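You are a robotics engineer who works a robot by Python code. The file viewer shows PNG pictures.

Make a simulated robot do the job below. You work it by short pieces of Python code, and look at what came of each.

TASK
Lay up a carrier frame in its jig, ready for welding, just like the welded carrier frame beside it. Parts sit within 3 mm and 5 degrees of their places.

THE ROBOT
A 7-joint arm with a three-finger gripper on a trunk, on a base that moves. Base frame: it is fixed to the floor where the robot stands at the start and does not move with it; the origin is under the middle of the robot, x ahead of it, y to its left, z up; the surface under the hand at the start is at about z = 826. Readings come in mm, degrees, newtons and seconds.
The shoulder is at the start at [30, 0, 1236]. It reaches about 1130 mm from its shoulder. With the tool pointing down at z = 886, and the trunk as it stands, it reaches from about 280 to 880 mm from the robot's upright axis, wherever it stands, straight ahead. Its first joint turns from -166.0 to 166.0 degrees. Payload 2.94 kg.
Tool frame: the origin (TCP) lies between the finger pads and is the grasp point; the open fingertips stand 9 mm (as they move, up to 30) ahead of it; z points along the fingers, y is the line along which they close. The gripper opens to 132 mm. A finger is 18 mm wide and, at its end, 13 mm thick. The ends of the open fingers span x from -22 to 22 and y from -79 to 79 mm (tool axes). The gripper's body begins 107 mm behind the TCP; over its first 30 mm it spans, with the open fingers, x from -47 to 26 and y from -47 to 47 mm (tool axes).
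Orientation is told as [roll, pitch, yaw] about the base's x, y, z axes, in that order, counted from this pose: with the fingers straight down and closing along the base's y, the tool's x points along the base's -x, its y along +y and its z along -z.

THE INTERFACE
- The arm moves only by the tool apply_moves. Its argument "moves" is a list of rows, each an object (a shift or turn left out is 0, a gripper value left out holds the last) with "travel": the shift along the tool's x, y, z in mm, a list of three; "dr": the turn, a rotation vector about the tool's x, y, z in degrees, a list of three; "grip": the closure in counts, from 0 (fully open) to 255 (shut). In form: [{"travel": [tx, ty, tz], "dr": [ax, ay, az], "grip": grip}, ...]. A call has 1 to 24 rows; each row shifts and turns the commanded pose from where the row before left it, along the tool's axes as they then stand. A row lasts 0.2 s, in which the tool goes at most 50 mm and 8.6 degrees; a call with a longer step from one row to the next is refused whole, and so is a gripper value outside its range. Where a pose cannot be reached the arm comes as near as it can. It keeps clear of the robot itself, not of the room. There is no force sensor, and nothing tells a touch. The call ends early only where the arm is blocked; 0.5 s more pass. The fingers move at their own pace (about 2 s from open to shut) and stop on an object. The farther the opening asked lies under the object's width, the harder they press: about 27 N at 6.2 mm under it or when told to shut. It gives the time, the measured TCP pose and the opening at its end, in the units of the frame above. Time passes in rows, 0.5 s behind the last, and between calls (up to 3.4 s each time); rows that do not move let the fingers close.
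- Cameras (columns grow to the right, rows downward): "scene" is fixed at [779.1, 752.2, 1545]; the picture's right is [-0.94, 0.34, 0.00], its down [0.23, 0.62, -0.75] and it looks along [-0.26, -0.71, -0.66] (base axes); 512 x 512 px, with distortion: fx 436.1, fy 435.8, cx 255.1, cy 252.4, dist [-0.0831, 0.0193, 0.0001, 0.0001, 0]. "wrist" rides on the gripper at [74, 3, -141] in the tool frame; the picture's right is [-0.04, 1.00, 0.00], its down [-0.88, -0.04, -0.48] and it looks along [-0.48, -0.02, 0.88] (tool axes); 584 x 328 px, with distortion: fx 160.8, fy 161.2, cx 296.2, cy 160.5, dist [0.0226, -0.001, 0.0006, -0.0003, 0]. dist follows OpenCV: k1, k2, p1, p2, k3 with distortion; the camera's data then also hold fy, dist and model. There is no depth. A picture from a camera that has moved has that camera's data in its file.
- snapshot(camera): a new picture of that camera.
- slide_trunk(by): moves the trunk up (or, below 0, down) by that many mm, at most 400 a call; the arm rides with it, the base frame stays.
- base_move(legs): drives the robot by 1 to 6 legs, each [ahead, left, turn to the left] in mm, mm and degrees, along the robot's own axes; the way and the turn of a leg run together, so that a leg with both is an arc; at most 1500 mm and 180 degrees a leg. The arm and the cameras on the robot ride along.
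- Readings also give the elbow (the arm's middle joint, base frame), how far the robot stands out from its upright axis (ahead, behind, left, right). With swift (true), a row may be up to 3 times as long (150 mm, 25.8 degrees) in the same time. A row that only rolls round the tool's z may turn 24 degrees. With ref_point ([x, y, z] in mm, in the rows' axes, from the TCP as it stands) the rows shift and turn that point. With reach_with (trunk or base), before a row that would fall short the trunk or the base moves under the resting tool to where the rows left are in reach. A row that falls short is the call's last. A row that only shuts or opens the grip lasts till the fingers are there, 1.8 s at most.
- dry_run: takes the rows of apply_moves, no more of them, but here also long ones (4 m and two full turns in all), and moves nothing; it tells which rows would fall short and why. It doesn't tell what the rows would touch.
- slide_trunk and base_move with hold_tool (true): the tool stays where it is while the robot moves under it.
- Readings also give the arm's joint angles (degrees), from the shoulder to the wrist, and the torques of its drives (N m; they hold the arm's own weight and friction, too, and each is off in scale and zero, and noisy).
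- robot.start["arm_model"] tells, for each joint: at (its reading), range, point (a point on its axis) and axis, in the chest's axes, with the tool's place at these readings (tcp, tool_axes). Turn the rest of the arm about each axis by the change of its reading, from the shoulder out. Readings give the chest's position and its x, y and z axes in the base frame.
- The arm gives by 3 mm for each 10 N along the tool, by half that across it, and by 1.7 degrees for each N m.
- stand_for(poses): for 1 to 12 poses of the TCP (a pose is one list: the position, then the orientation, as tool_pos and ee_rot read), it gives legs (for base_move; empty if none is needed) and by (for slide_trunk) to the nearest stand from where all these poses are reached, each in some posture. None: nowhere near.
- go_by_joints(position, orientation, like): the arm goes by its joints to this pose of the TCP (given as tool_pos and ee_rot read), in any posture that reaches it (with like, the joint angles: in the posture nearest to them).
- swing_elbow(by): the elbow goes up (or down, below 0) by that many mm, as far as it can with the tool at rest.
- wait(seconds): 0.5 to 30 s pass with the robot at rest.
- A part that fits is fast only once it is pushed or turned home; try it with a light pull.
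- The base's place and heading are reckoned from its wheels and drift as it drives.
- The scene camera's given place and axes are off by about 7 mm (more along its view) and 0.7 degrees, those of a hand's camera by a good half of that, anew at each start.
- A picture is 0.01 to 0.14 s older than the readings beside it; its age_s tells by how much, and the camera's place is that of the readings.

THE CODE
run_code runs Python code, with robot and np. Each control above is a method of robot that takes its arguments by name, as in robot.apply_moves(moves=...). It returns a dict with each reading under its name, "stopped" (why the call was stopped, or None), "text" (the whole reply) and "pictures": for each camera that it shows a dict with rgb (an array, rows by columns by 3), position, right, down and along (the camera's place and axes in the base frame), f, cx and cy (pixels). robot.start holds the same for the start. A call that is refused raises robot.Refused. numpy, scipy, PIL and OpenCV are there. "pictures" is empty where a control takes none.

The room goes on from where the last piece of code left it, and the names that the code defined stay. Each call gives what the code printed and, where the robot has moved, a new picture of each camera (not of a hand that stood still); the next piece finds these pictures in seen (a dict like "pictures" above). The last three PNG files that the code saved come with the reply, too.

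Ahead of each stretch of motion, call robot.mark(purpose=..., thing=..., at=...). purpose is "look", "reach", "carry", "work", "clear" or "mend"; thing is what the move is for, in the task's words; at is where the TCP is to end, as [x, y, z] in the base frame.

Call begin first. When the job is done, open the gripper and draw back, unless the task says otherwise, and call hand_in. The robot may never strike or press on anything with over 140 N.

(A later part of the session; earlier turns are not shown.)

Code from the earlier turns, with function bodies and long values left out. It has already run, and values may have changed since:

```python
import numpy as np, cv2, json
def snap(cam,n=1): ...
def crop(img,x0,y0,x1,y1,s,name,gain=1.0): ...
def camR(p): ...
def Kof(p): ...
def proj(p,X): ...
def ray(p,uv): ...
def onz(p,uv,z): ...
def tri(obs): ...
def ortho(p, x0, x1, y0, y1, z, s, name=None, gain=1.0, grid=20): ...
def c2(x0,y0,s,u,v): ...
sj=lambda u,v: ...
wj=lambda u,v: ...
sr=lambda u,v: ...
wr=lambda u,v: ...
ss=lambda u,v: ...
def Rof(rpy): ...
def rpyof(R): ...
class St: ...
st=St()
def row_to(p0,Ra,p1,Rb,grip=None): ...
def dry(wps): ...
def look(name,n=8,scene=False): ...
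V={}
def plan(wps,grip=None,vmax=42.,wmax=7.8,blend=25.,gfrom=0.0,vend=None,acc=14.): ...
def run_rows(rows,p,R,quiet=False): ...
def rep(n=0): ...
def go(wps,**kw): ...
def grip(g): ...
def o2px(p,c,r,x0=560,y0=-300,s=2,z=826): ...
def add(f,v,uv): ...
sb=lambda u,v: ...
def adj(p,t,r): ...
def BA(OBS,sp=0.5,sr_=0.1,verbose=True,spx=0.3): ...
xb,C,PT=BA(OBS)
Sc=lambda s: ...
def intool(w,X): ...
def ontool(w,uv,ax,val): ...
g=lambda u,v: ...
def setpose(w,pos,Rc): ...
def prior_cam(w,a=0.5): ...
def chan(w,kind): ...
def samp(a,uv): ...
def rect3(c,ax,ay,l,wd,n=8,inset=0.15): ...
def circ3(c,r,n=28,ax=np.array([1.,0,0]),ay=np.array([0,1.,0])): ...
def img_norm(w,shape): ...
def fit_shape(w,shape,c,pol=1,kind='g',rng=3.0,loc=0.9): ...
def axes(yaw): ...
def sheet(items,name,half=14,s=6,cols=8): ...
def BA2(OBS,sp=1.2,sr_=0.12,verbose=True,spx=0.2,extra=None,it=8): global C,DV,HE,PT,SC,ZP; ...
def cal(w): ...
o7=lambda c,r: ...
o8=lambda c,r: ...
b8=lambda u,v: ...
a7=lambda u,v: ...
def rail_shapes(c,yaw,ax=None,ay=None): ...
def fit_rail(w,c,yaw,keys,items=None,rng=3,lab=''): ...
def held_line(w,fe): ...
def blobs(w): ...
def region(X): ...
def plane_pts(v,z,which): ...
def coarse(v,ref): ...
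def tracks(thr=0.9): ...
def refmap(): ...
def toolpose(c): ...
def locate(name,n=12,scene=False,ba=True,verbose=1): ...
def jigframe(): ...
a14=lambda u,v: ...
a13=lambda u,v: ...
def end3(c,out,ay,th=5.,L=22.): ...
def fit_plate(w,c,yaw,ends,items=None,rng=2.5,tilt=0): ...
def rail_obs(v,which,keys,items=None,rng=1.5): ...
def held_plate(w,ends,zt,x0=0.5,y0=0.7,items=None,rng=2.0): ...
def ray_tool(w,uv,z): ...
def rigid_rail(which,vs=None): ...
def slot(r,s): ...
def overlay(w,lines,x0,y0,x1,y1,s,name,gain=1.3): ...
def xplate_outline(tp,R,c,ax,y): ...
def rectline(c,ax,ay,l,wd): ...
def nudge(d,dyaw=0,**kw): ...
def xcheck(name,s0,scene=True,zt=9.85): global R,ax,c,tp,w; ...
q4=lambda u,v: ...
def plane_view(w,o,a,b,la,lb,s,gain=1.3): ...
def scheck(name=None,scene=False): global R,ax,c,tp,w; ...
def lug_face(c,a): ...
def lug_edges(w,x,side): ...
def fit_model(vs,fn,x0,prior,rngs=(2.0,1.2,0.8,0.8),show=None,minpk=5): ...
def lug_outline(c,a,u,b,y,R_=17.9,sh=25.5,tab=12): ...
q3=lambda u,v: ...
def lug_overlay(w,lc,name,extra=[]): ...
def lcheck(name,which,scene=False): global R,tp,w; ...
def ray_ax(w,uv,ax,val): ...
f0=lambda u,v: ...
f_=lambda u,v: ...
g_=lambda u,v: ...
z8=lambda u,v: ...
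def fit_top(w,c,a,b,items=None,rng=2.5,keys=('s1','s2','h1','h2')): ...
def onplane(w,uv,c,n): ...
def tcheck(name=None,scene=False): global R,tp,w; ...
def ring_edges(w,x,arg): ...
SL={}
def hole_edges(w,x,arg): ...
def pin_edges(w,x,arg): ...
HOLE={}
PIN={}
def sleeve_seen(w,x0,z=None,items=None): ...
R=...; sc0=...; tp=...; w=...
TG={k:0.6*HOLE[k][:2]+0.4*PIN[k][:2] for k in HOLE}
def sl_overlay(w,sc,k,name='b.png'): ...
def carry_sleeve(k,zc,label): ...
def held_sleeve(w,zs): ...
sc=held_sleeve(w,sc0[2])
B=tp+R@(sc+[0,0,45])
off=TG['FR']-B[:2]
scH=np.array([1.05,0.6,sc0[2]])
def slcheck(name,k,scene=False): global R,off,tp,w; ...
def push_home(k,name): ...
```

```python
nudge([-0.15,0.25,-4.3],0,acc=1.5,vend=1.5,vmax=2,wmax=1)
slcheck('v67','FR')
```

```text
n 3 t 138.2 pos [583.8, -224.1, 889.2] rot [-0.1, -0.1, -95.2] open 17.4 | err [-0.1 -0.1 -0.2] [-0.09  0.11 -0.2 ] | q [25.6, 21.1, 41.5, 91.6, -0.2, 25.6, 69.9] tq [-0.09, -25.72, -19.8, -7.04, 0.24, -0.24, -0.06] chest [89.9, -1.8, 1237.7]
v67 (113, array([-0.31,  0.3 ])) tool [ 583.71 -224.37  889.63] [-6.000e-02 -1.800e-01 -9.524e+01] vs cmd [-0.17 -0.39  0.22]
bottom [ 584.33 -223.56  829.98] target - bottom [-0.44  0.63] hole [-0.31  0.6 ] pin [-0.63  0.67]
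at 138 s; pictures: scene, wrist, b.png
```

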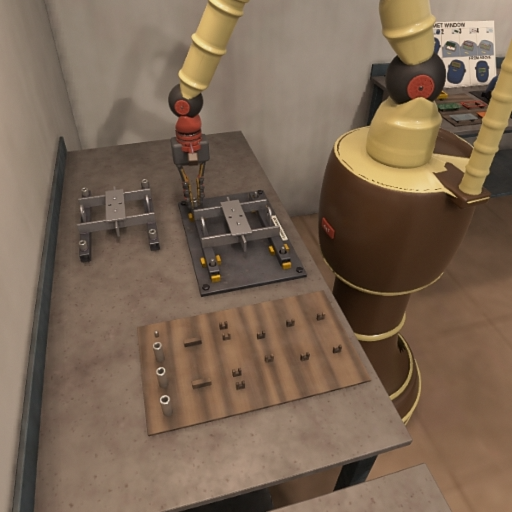

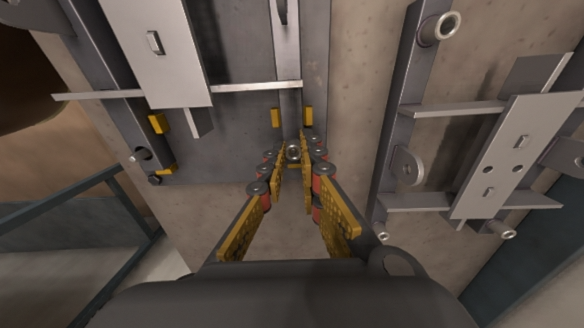

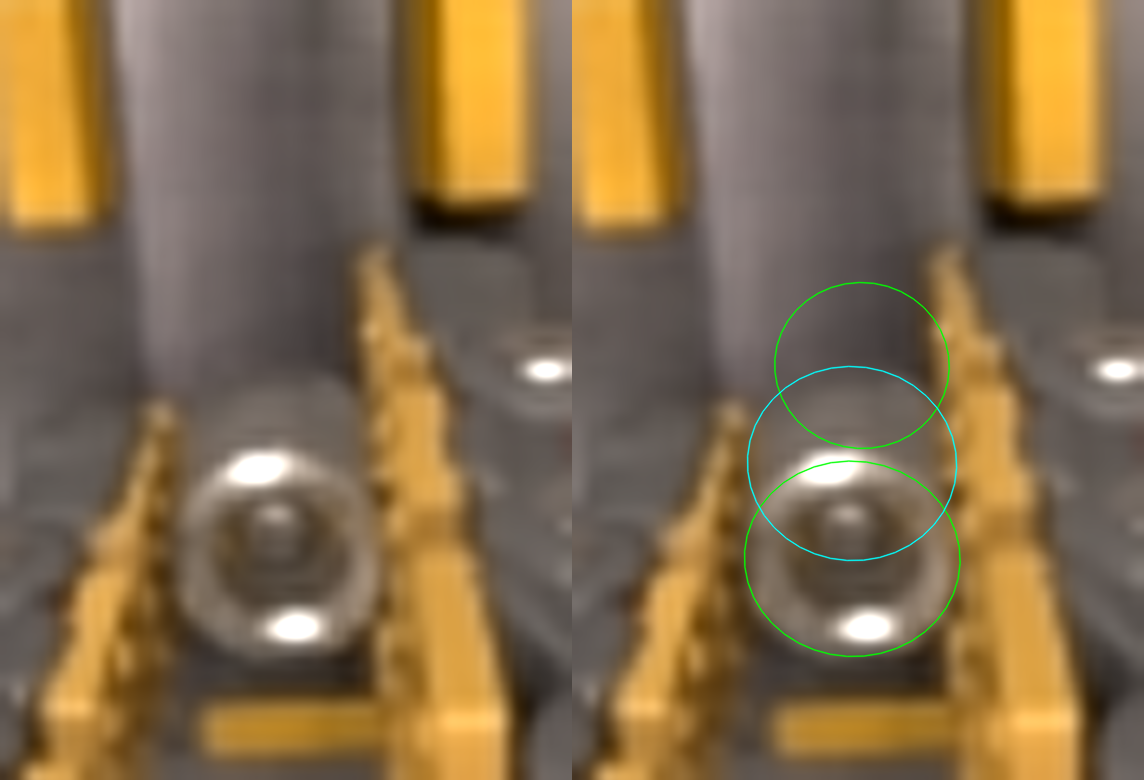

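```python
def fetch_sleeve(key,label,prev,name,zc=950):
    global w,tp,R,sc0,scH
    S1=SL[key]
    robot.mark(purpose='clear',thing=prev,at=[float(st.p[0]),float(st.p[1]),zc])
    grip(186)
    robot.mark(purpose='reach',thing=label,at=[float(S1[0]),float(S1[1]),883.5])
    d=S1[:2]-st.p[:2]; d/=np.linalg.norm(d)
    go([([st.p[0],st.p[1],zc],st.R),([S1[0]-12*d[0],S1[1]-12*d[1],zc-5],[0,0,-95]),([S1[0]-.3,S1[1]-.1,915],[0,0,-95])],blend=20)
    w=locate(name+'a',scene=True,verbose=False); tp,R=toolpose(w); x,e=sleeve_seen(w,S1); s=(x[:3]-tp)@R; print(x.round(2),round(e,2),'in tool',s.round(2))
    if np.abs(x[:2]-S1[:2]).max()>1.5 or e>.25: print('NOT AS EXPECTED'); return False
    d=R@np.array([s[0]-.2,s[1]-.6,s[2]-14.6]); nudge(d*[.8,.8,1],0,vend=6,acc=12)
    w=locate(name+'b',verbose=False); tp,R=toolpose(w); x,e=sleeve_seen(w,S1); sc0=(x[:3]-tp)@R; print(x.round(2),round(e,2),'in tool',sc0.round(2))
    if not(abs(sc0[0])<1.8 and abs(sc0[1]-.6)<1.6 and 12.5<sc0[2]<16.5 and e<.25): print('NOT CENTRED'); return False
    grip(255)
    w=locate(name+'c',verbose=False); tp,R=toolpose(w); x,e=sleeve_seen(w,S1); sc0=(x[:3]-tp)@R; print(x.round(2),round(e,2),'in tool',sc0.round(2)); scH=sc0.copy()
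    crop(w['f32'],260,110,330,200,10,'b.png',1.3); return True
print(fetch_sleeve('sl2','second sleeve','first sleeve','v68',zc=955))
crop(V['v68a']['scene']['f32'],170,170,305,295,8,'c.png',1.5)
```

```text
n 1 t 139.4 pos [584.1, -224.6, 890.0] rot [-0.1, -0.1, -95.2] open 36.1 | err [ 0.2 -0.6  0.6] [-0.09  0.11 -0.2 ] | q [25.6, 21.1, 41.5, 91.6, -0.2, 25.6, 69.8] tq [0.89, -27.33, -20.31, -6.87, 0.03, -0.16, -0.03] chest [90.2, -1.7, 1237.7]
n 16 t 143.8 pos [774.8, 226.4, 913.0] rot [-0.1, -0.2, -95.2] open 36.1 | err [-0.7  0.4 -2. ] [-0.19  0.12 -0.2 ] | q [-18.9, 40.7, 28.3, 66.0, -0.1, 44.8, 114.3] tq [0.74, -35.8, -24.62, -10.16, -0.12, -0.12, 0.04] chest [91.5, 4.2, 1238.6]
v68a (99, array([0.27, 0.8 ])) tool [774.58 227.07 914.26] [ -0.14  -0.16 -95.23] vs cmd [-0.94  1.05 -0.74]
[775.74 225.99 869.05   8.54   5.7 ] 0.09 in tool [-0.84  1.36 45.21]
n 4 t 145.0 pos [776.1, 226.2, 884.1] rot [-0.1, -0.2, -95.2] open 36.1 | err [ 0.1  1.1 -0.3] [-0.19  0.12 -0.2 ] | q [-18.8, 43.5, 28.8, 64.6, -0.1, 42.9, 114.2] tq [0.76, -36.61, -24.4, -9.81, -0.1, -0.14, -0.03] chest [91.8, 4.2, 1238.6]
v68b (116, array([-0.12, -0.49])) tool [775.71 225.67 883.63] [ -0.18  -0.23 -95.24] vs cmd [-0.27  0.59 -0.76]
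[775.63 225.82 869.05   8.44   5.97] 0.07 in tool [ 0.2  -0.05 14.58]
n 1 t 146.0 pos [776.3, 225.7, 884.1] rot [-0.3, -0.3, -95.3] open 17.1 | err [ 0.3  0.6 -0.3] [-0.27  0.33 -0.3 ] | q [-18.8, 43.5, 28.8, 64.5, -0.2, 43.0, 114.3] tq [0.48, -36.71, -24.77, -10.46, 0.04, -0.21, -0.01] chest [91.8, 4.2, 1238.6]
v68c (101, array([-0.09, -0.06])) tool [775.92 225.35 883.34] [ -0.22  -0.28 -95.24] vs cmd [-0.07  0.27 -1.05]
[776.57 225.92 869.05   8.4    6.04] 0.04 in tool [ 0.69  0.65 14.28]
True
at 146 s; pictures: scene, wrist, a.png, b.png, c.png
```

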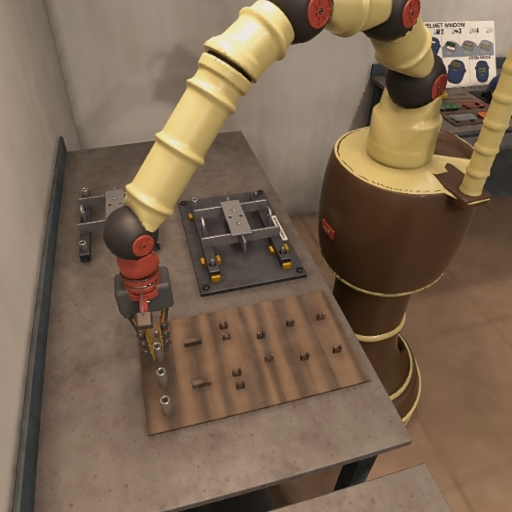

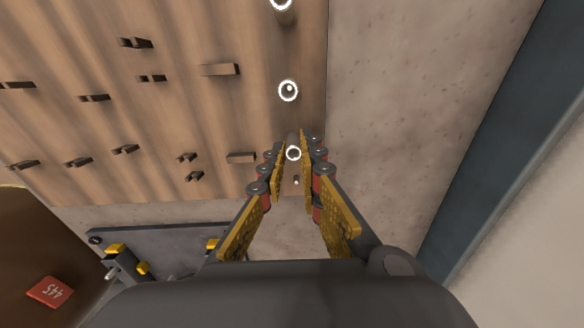

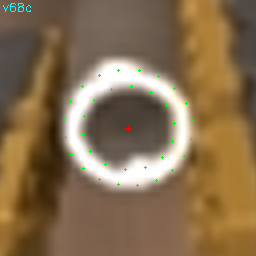

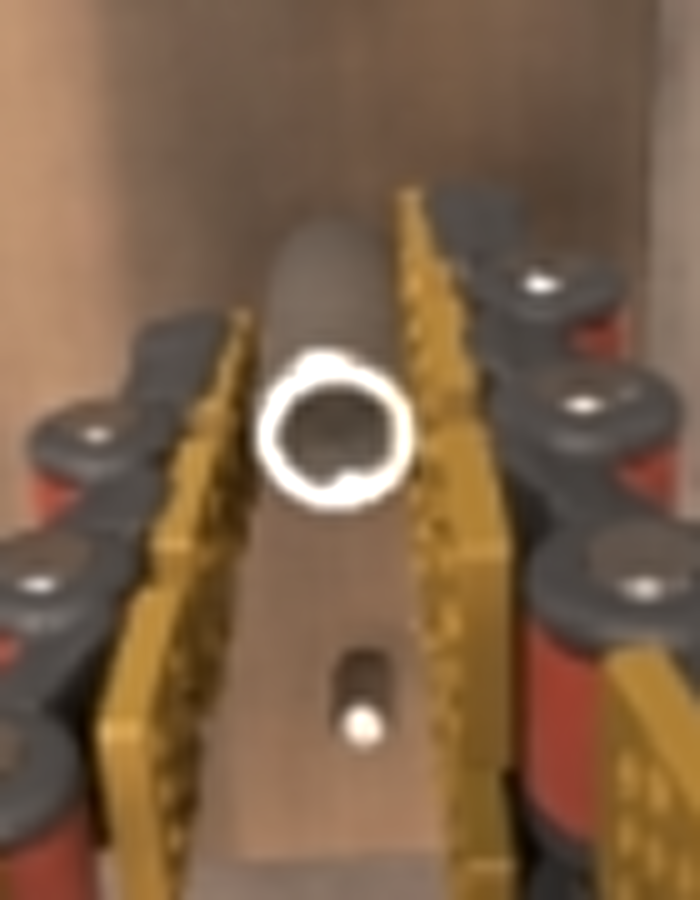

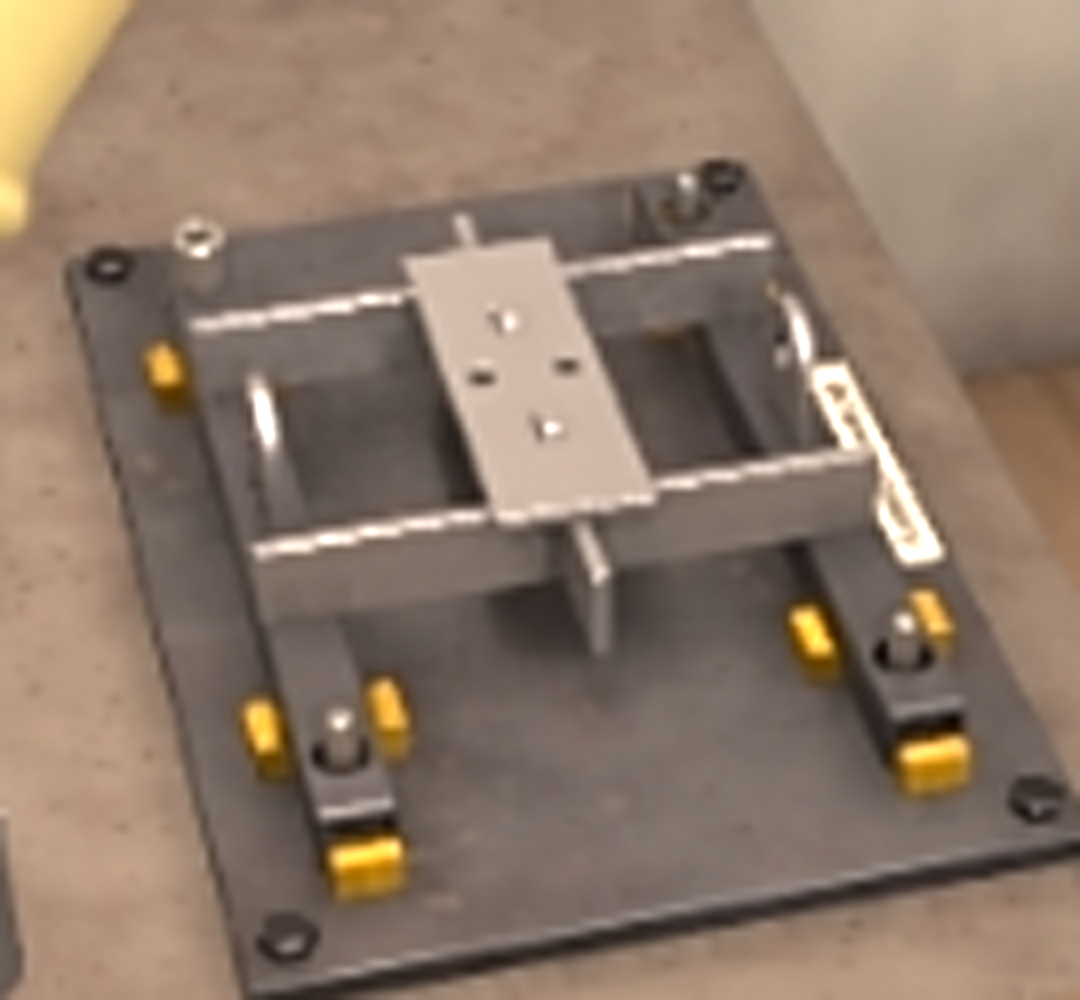

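```python
scH=sc0+[0.25,0,0]; sc0=scH.copy()
carry_sleeve('NR',972,'second sleeve')
slcheck('v69','NR',True)
```

```text
n 19 t 151.0 pos [410.0, -207.4, 934.0] rot [-0.3, -0.2, -95.3] open 17.1 | err [-0.1  1.3 -2.2] [-0.17  0.32 -0.3 ] | q [35.0, -0.1, 47.2, 115.0, -0.7, 17.8, 60.9] tq [1.27, -17.68, -17.96, -5.19, 0.17, -0.05, -0.05] chest [89.2, -0.3, 1238.5]
v69 (66, array([ 0.83, -0.54])) tool [ 410.32 -206.91  934.72] [ -0.24  -0.21 -95.27] vs cmd [ 0.17  1.81 -1.46]
bottom [ 410.79 -206.23  875.43] target - bottom [-0.61 -2.01] hole [-0.38 -1.76] pin [-0.94 -2.38]
at 151 s; pictures: scene, wrist, b.png
```

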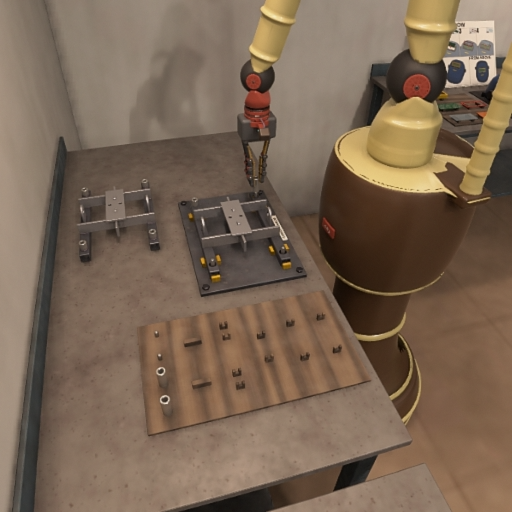

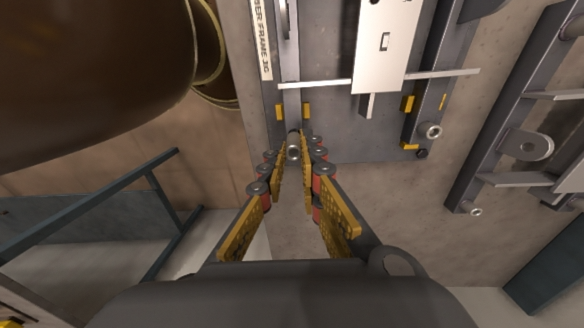

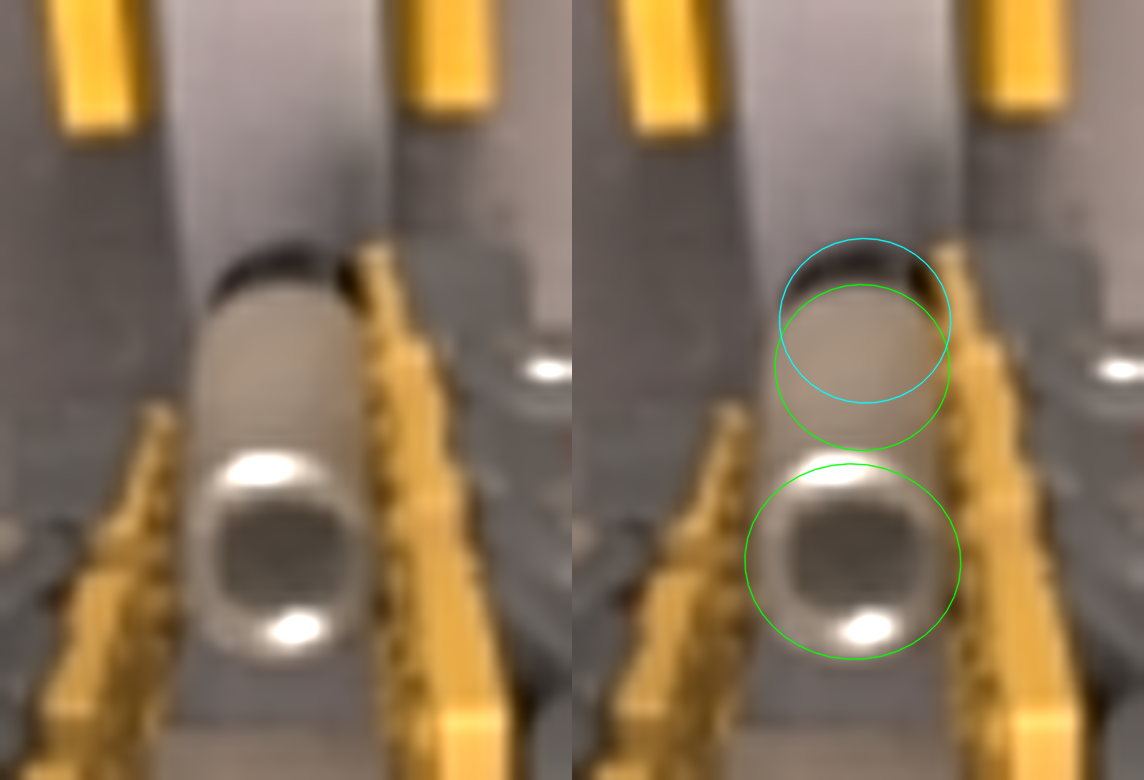

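```python
go([(st.p+[-0.35,-1.5,-2.5],st.R),(st.p+[-0.35,-1.5,-17.2],st.R)],acc=2.5,vend=2.5,vmax=5,wmax=1,blend=1)
slcheck('v70','NR')
```

```text
n 5 t 152.6 pos [410.1, -209.7, 917.3] rot [-0.3, -0.3, -95.3] open 17.1 | err [ 0.3  0.5 -1.7] [-0.27  0.33 -0.3 ] | q [35.4, 1.9, 48.5, 113.8, -0.9, 15.6, 60.8] tq [0.41, -18.12, -17.23, -4.46, 0.1, -0.06, -0.1] chest [89.3, -0.6, 1238.5]
v70 (88, array([-0.26,  0.57])) tool [ 409.6  -209.38  917.17] [ -0.24  -0.27 -95.27] vs cmd [-0.2   0.84 -1.81]
bottom [ 410.07 -208.76  857.89] target - bottom [0.11 0.52] hole [0.33 0.76] pin [-0.23  0.15]
at 153 s; pictures: scene, wrist, b.png
```

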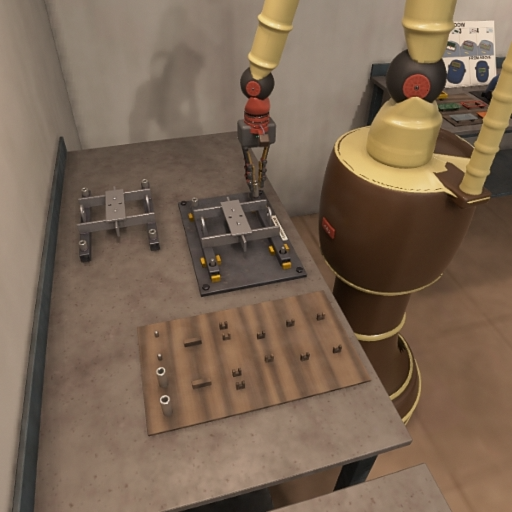

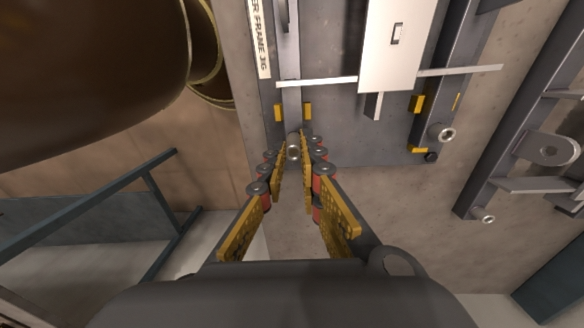

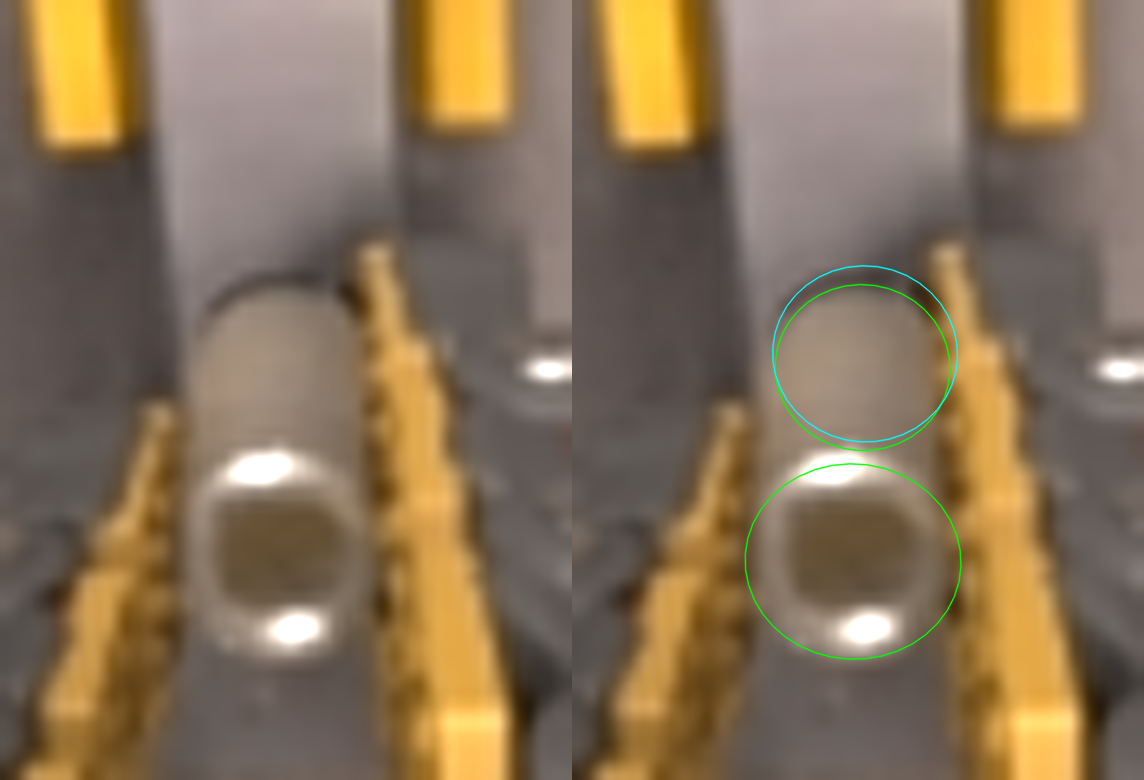

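```python
def push_home(k,name,d0=(0,0)):
    go([(st.p+[d0[0],d0[1],-0.7],st.R),(st.p+[d0[0],d0[1],-6.5],st.R)],acc=1.6,vend=2,vmax=2.5,wmax=1,blend=.3)
    B=slcheck(name+'a',k)
    if B[2]>854.3: print('HELD UP'); return False
    dz=(830.2+45+scH[2])-tp[2]
    d=np.clip(off*.6,-.5,.5)
    go([(st.p+[d[0],d[1],-2],st.R),(st.p+[d[0],d[1],dz-.8],st.R)],acc=3,vend=1.5,vmax=5,wmax=1,blend=1)
    B=slcheck(name+'b',k)
    print('top z',B[2]+45); return B[2]<831.3
print(push_home('NR','v71',(0.2,0.4)))
```

```text
n 4 t 153.7 pos [409.7, -210.2, 911.7] rot [-0.4, -0.3, -95.3] open 17.1 | err [-0.3 -0.4 -0.8] [-0.26  0.43 -0.3 ] | q [35.2, 2.7, 49.0, 113.2, -1.5, 15.1, 61.5] tq [-0.46, -18.01, -17.12, -4.56, 0.33, -0.22, -0.06] chest [88.6, -0.9, 1237.9]
v71a (88, array([-0.08,  0.01])) tool [ 409.69 -209.33  911.77] [ -0.33  -0.34 -95.27] vs cmd [-0.31  0.49 -0.71]
bottom [ 410.05 -208.78  852.48] target - bottom [0.13 0.54] hole [0.35 0.78] pin [-0.21  0.17]
n 7 t 155.4 pos [409.2, -210.1, 888.2] rot [-0.3, -0.4, -95.2] open 17.1 | err [-0.9 -0.6 -1.2] [-0.37  0.33 -0.2 ] | q [35.1, 5.2, 50.7, 111.6, -2.1, 12.5, 62.2] tq [-2.12, -16.88, -15.33, -4.14, 0.52, -0.37, -0.11] chest [87.7, -3.1, 1239.2]
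v71b (96, array([1.01, 0.41])) tool [ 409.5  -209.57  889.01] [ -0.31  -0.36 -95.22] vs cmd [-0.57 -0.08 -0.38]
bottom [ 409.88 -209.04  829.72] target - bottom [0.3 0.8] hole [0.52 1.04] pin [-0.04  0.43]
top z 874.7201145608707
True
at 155 s; pictures: scene, wrist, b.png
```

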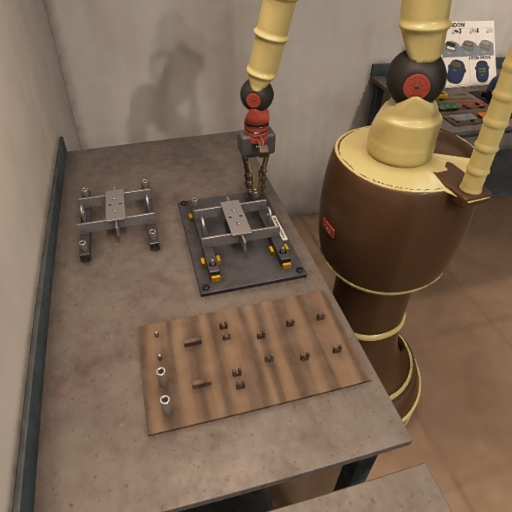

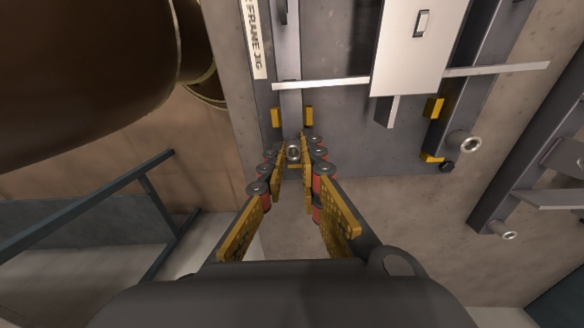

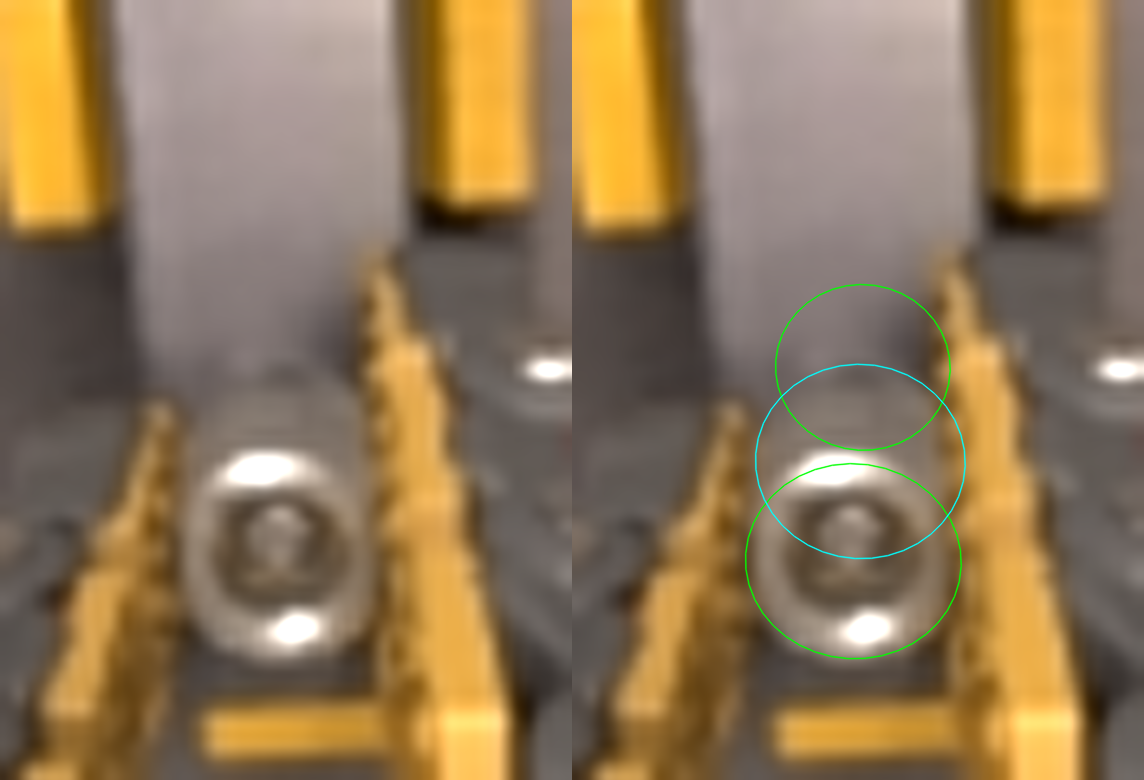

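```python
print(fetch_sleeve('sl3','third sleeve','second sleeve','v72',zc=958))
crop(V['v72a']['scene']['f32'],170,170,305,295,8,'c.png',1.5)
```

```text
n 1 t 156.5 pos [410.4, -208.0, 888.3] rot [-0.3, 0.1, -95.3] open 36.1 | err [ 0.3  1.5 -1.1] [ 0.13  0.29 -0.3 ] | q [35.5, 5.4, 50.6, 111.5, 0.4, 12.5, 59.4] tq [0.89, -18.93, -17.32, -4.14, 0.05, -0.05, 0.02] chest [88.3, -0.7, 1237.4]
n 19 t 161.4 pos [780.9, 284.9, 914.6] rot [0.0, -0.2, -95.2] open 36.1 | err [ 0.2 -0.9 -0.4] [-0.2   0.02 -0.2 ] | q [-23.2, 44.5, 26.2, 61.2, -0.1, 47.7, 118.5] tq [1.12, -37.42, -25.02, -10.63, 0.07, -0.14, -0.04] chest [91.6, 4.5, 1239.1]
v72a (119, array([-0.39,  1.08])) tool [780.72 285.5  914.73] [-1.000e-02 -1.600e-01 -9.518e+01] vs cmd [ 0.03 -0.28 -0.27]
[780.81 285.63 868.94   8.61   5.7 ] 0.07 in tool [ 0.27  0.09 45.79]
n 4 t 162.6 pos [778.8, 285.7, 881.9] rot [0.0, -0.3, -95.2] open 36.1 | err [-1.5 -0.1 -1.9] [-0.3   0.03 -0.2 ] | q [-23.2, 47.1, 26.8, 60.2, -0.1, 45.7, 118.6] tq [0.22, -38.13, -24.97, -10.5, 0.0, -0.17, -0.02] chest [91.7, 4.5, 1239.1]
v72b (112, array([ 0.84, -0.49])) tool [779.58 285.18 883.03] [-7.000e-02 -1.900e-01 -9.519e+01] vs cmd [-0.71 -0.62 -0.78]
[780.73 285.48 868.94   8.48   6.01] 0.05 in tool [ 0.45  1.14 14.09]
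n 1 t 163.6 pos [778.7, 286.1, 881.9] rot [-0.1, -0.3, -95.2] open 16.9 | err [-1.6  0.3 -1.9] [-0.29  0.13 -0.2 ] | q [-23.3, 47.1, 26.8, 60.1, -0.2, 45.8, 118.6] tq [0.74, -36.83, -24.97, -10.64, -0.01, -0.01, -0.1] chest [91.7, 4.5, 1239.1]
v72c (127, array([ 0.36, -0.43])) tool [779.13 285.49 882.59] [ -0.1   -0.25 -95.19] vs cmd [-1.15 -0.31 -1.22]
[779.68 285.34 868.94   8.38   6.04] 0.09 in tool [-0.05  0.58 13.66]
True
at 164 s; pictures: scene, wrist, a.png, b.png, c.png
```

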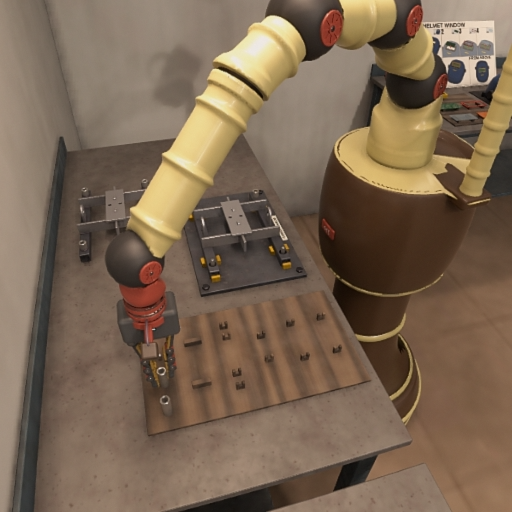

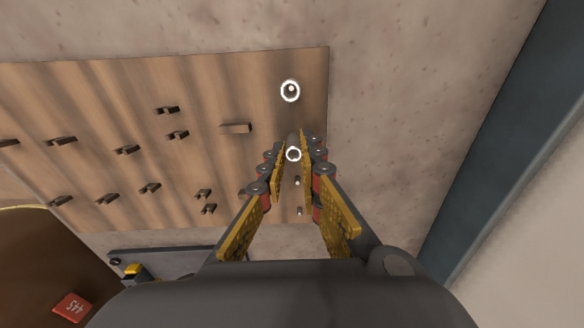

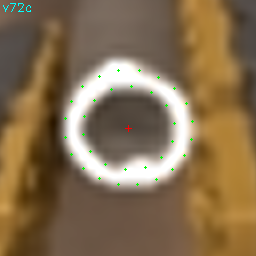

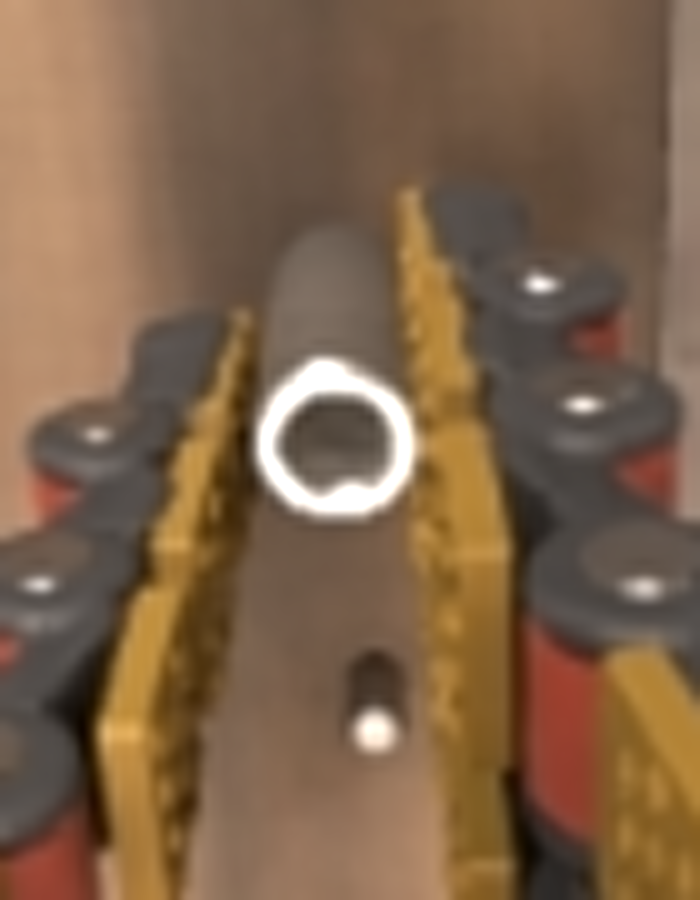

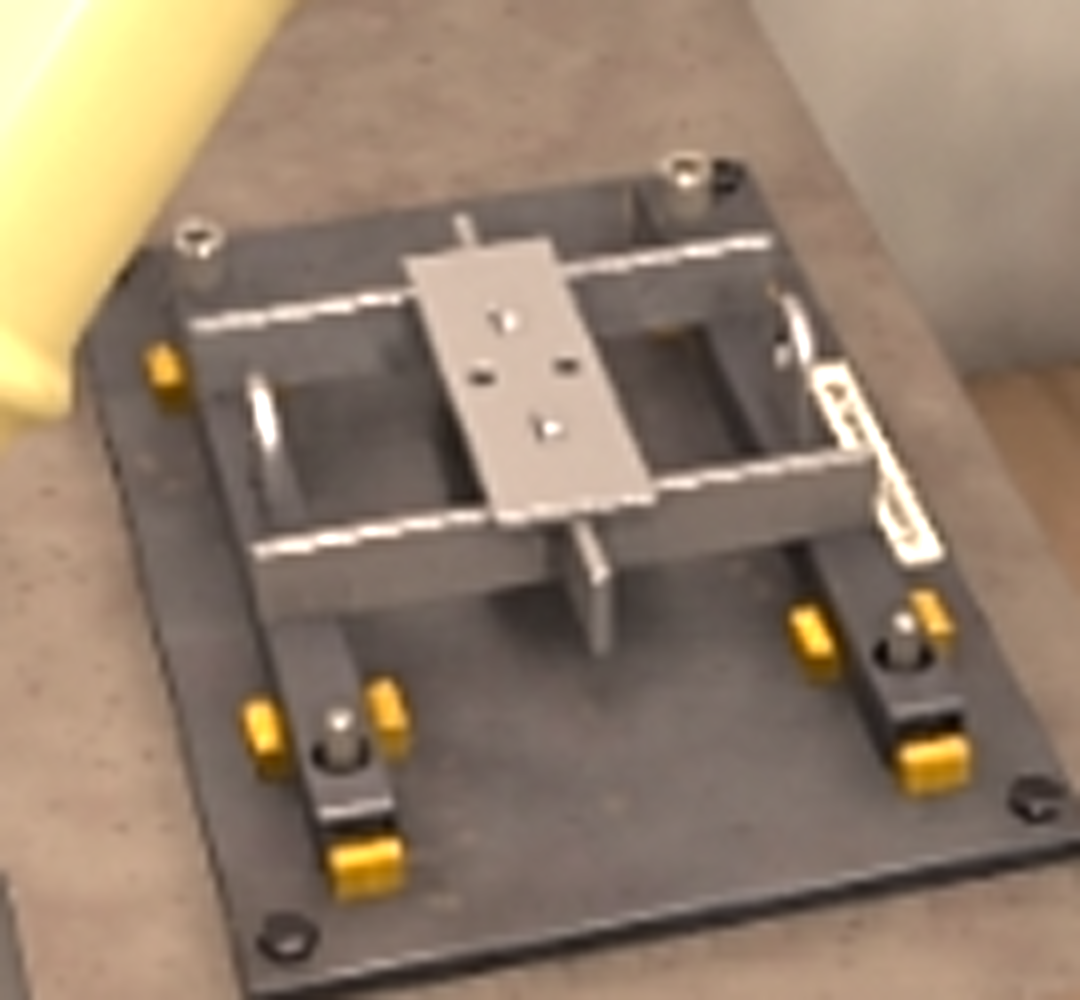

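```python
import inspect
scH=sc0+[0.25,0,0]; sc0=scH.copy()
carry_sleeve('NL',952,'third sleeve')
B=slcheck('v73','NL',True)
print(st.p)
```

```text
n 15 t 167.0 pos [432.6, 40.2, 935.4] rot [-0.1, -0.4, -95.2] open 16.9 | err [ 1.3 -0.5 -0.2] [-0.39  0.14 -0.2 ] | q [-7.5, -4.3, 48.8, 120.5, -0.8, 14.9, 103.4] tq [0.84, -15.78, -16.77, -4.49, 0.02, -0.07, -0.04] chest [89.3, 2.3, 1238.5]
v73 (56, array([-1.1 , -0.02])) tool [432.05  41.14 934.57] [ -0.23  -0.27 -95.23] vs cmd [ 0.77  0.49 -0.98]
bottom [432.4   41.03 875.92] target - bottom [-1.21 -0.63] hole [-1.22 -0.52] pin [-1.19 -0.78]
[431.28868237  40.65804461 935.55527385]
at 167 s; pictures: scene, wrist, b.png
```

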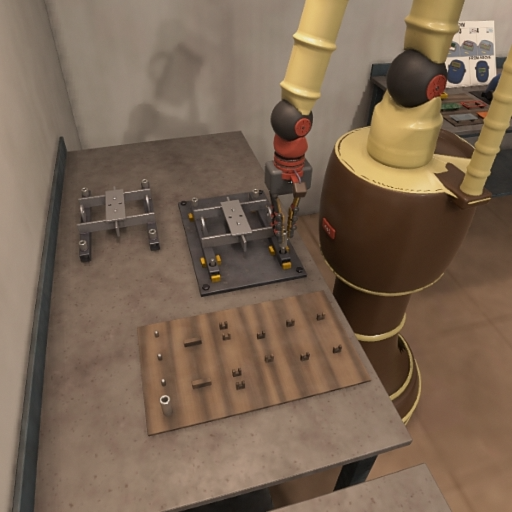

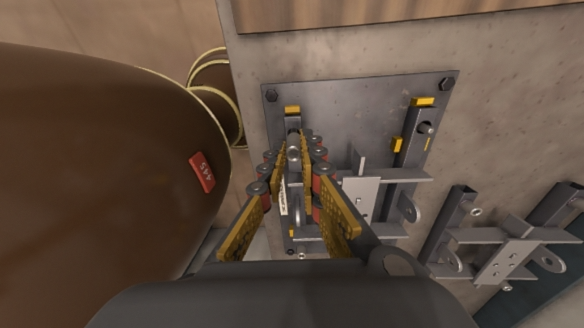

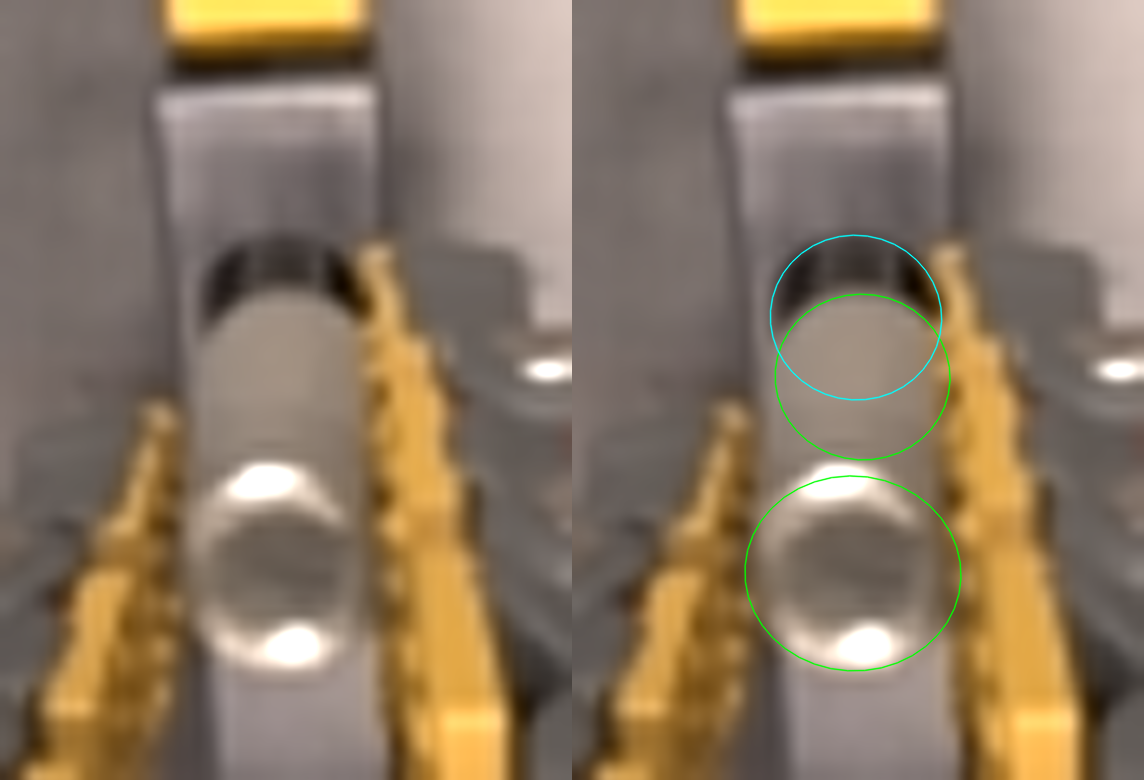

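```python
dx,dy=off*0.75
robot.mark(purpose='carry',thing='third sleeve',at=[431,40,889])
go([(st.p+[dx,dy,-2.5],st.R),(st.p+[dx,dy,-17.2],st.R)],acc=2.5,vend=2.5,vmax=5,wmax=1,blend=1); B=slcheck('v74','NL')
```

```text
n 5 t 168.3 pos [430.5, 39.2, 917.6] rot [0.0, -0.4, -95.2] open 16.9 | err [ 0.1 -1.  -0.8] [-0.4   0.04 -0.2 ] | q [-7.5, -2.6, 50.4, 119.5, -1.4, 12.6, 104.1] tq [0.13, -15.99, -15.6, -3.61, 0.03, -0.03, 0.0] chest [88.9, 1.8, 1238.5]
v74 (84, array([-0.34,  0.15])) tool [430.1   40.4  919.07] [-3.000e-02 -3.400e-01 -9.516e+01] vs cmd [-0.28  0.21  0.71]
bottom [430.64  40.2  860.41] target - bottom [0.55 0.21] hole [0.54 0.31] pin [0.57 0.05]
at 168 s; pictures: scene, wrist, b.png
```

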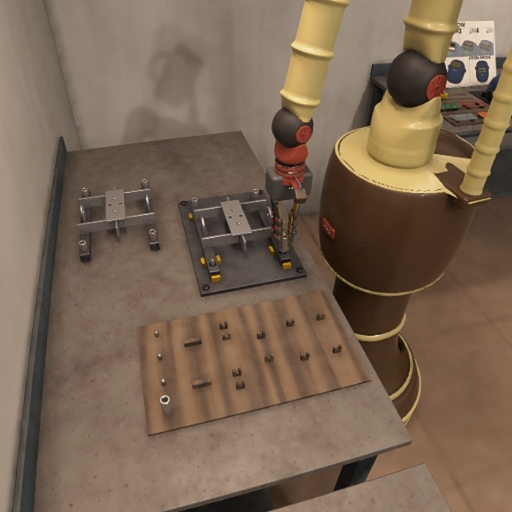

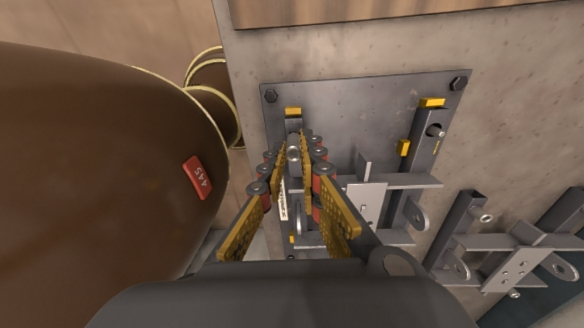

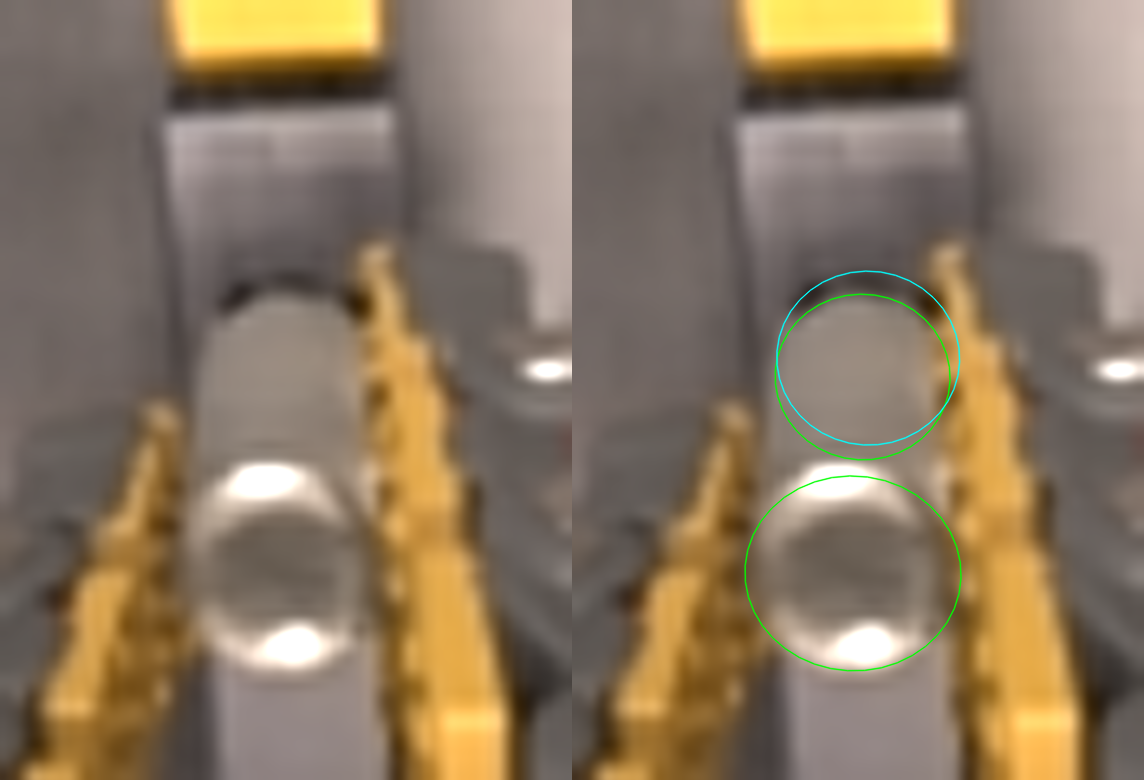

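```python
ok=push_home('NL','v75',(0.45,0.2)); print(ok, st.p)
```

```text
n 4 t 169.5 pos [430.0, 40.3, 911.2] rot [0.0, -0.4, -95.2] open 16.9 | err [-0.8 -0.1 -0.7] [-0.4   0.04 -0.2 ] | q [-7.4, -1.9, 51.0, 119.0, -1.4, 11.7, 104.1] tq [0.01, -15.79, -15.84, -2.76, 0.25, 0.01, -0.07] chest [88.8, 1.9, 1238.5]
v75a (95, array([ 0.51, -0.25])) tool [430.04  40.34 912.22] [-3.000e-02 -3.400e-01 -9.519e+01] vs cmd [-0.79 -0.05  0.37]
bottom [430.58  40.14 853.57] target - bottom [0.61 0.27] hole [0.6  0.37] pin [0.63 0.11]
n 7 t 171.1 pos [430.1, 39.0, 887.7] rot [0.0, -0.4, -95.3] open 16.9 | err [-1.1 -1.5  0. ] [-0.4   0.04 -0.3 ] | q [-7.5, 1.1, 53.2, 116.9, -2.0, 8.8, 104.8] tq [-0.49, -16.14, -15.46, -3.29, 0.48, -0.08, -0.2] chest [88.7, 1.3, 1237.7]
v75b (96, array([0.5 , 0.57])) tool [430.11  40.17 888.62] [-3.000e-02 -2.900e-01 -9.521e+01] vs cmd [-1.09 -0.38  0.93]
bottom [430.65  40.03 829.96] target - bottom [0.54 0.38] hole [0.53 0.48] pin [0.55 0.23]
top z 874.9607877086536
True [431.20098908  40.54847701 887.6893403 ]
at 171 s; pictures: scene, wrist, b.png
```

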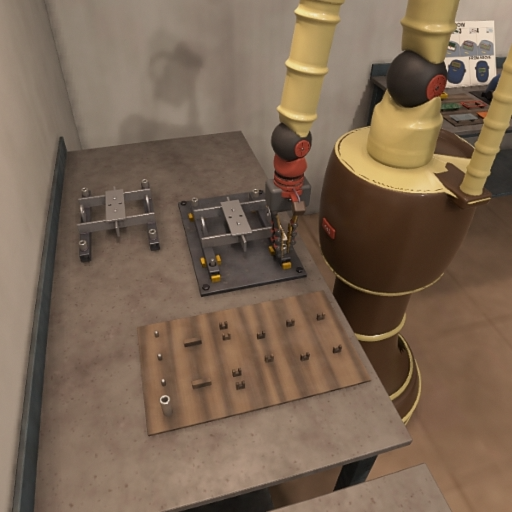

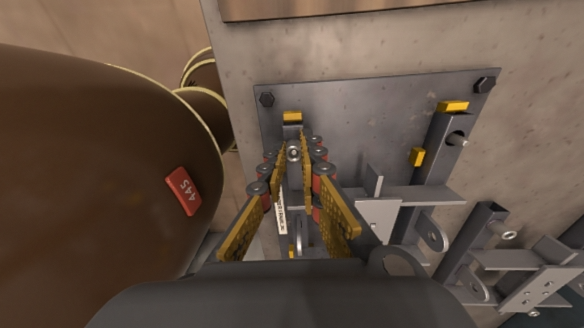

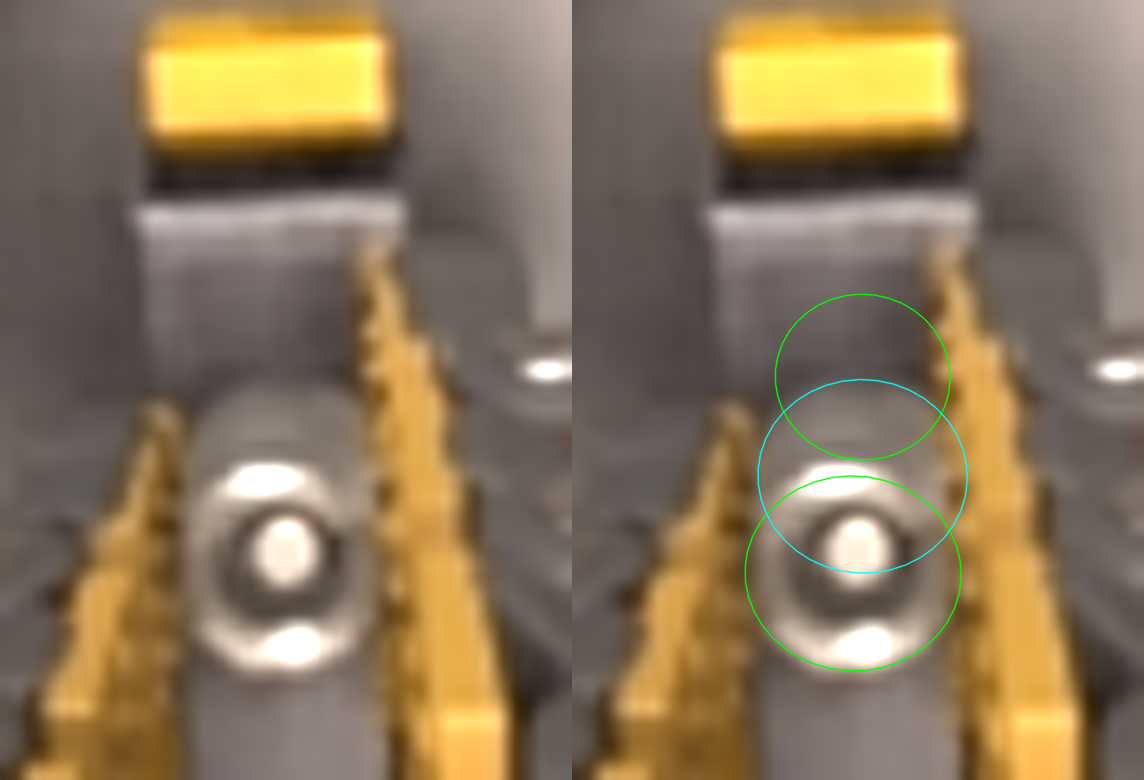

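```python
ok=fetch_sleeve('sl4','fourth sleeve','third sleeve','v76',zc=950); print(ok, st.p)
```

```text
n 1 t 172.0 pos [429.9, 41.4, 886.7] rot [-0.1, 0.1, -95.5] open 36.1 | err [-1.3  0.9 -1. ] [ 0.11  0.09 -0.5 ] | q [-7.2, 1.2, 53.2, 116.9, 0.9, 8.4, 101.6] tq [1.03, -17.26, -16.17, -2.86, 0.15, -0.17, -0.09] chest [89.0, 0.9, 1238.9]
n 15 t 175.5 pos [784.5, 347.3, 913.1] rot [-0.1, 0.0, -95.5] open 36.1 | err [-1.   1.8 -1.9] [ 0.01  0.1  -0.5 ] | q [-27.3, 49.3, 23.4, 55.6, 0.1, 51.3, 122.5] tq [0.65, -38.47, -25.19, -11.97, 0.05, -0.21, -0.05] chest [91.3, 4.6, 1238.9]
v76a (61, array([ 0.14, -1.  ])) tool [784.39 346.27 913.36] [-1.500e-01 -4.000e-02 -9.523e+01] vs cmd [-1.15  0.73 -1.64]
[785.82 345.4  869.29   8.56   5.73] 0.12 in tool [-0.7   1.61 44.06]
n 3 t 176.5 pos [785.6, 346.1, 883.0] rot [-0.1, 0.1, -95.5] open 36.1 | err [-0.6  1.4 -2.5] [ 0.11  0.09 -0.5 ] | q [-27.2, 52.0, 23.7, 54.3, 0.1, 49.5, 122.4] tq [1.27, -39.02, -24.75, -10.75, 0.1, -0.25, -0.1] chest [91.4, 4.6, 1238.9]
v76b (123, array([-0.02, -0.31])) tool [785.45 345.68 883.32] [-3.000e-02  6.000e-02 -9.522e+01] vs cmd [-0.77  0.94 -2.22]
[785.85 345.29 869.29   8.38   5.99] 0.11 in tool [-0.36  0.43 14.03]
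n 1 t 177.4 pos [785.5, 346.5, 882.7] rot [-0.1, 0.0, -95.5] open 16.9 | err [-0.7  1.8 -2.8] [ 0.01  0.1  -0.5 ] | q [-27.2, 52.1, 23.7, 54.1, 0.1, 49.6, 122.4] tq [0.49, -39.76, -25.33, -11.12, 0.1, -0.13, -0.03] chest [91.4, 4.6, 1238.9]
v76c (68, array([-0.71, -0.91])) tool [785.7  345.89 883.4 ] [-7.000e-02  2.000e-02 -9.523e+01] vs cmd [-0.52  1.16 -2.14]
[786.15 345.15 869.29   8.44   5.99] 0.1 in tool [-0.7   0.53 14.11]
True [786.22803456 344.73265902 885.53492551]
at 177 s; pictures: scene, wrist, a.png, b.png
```

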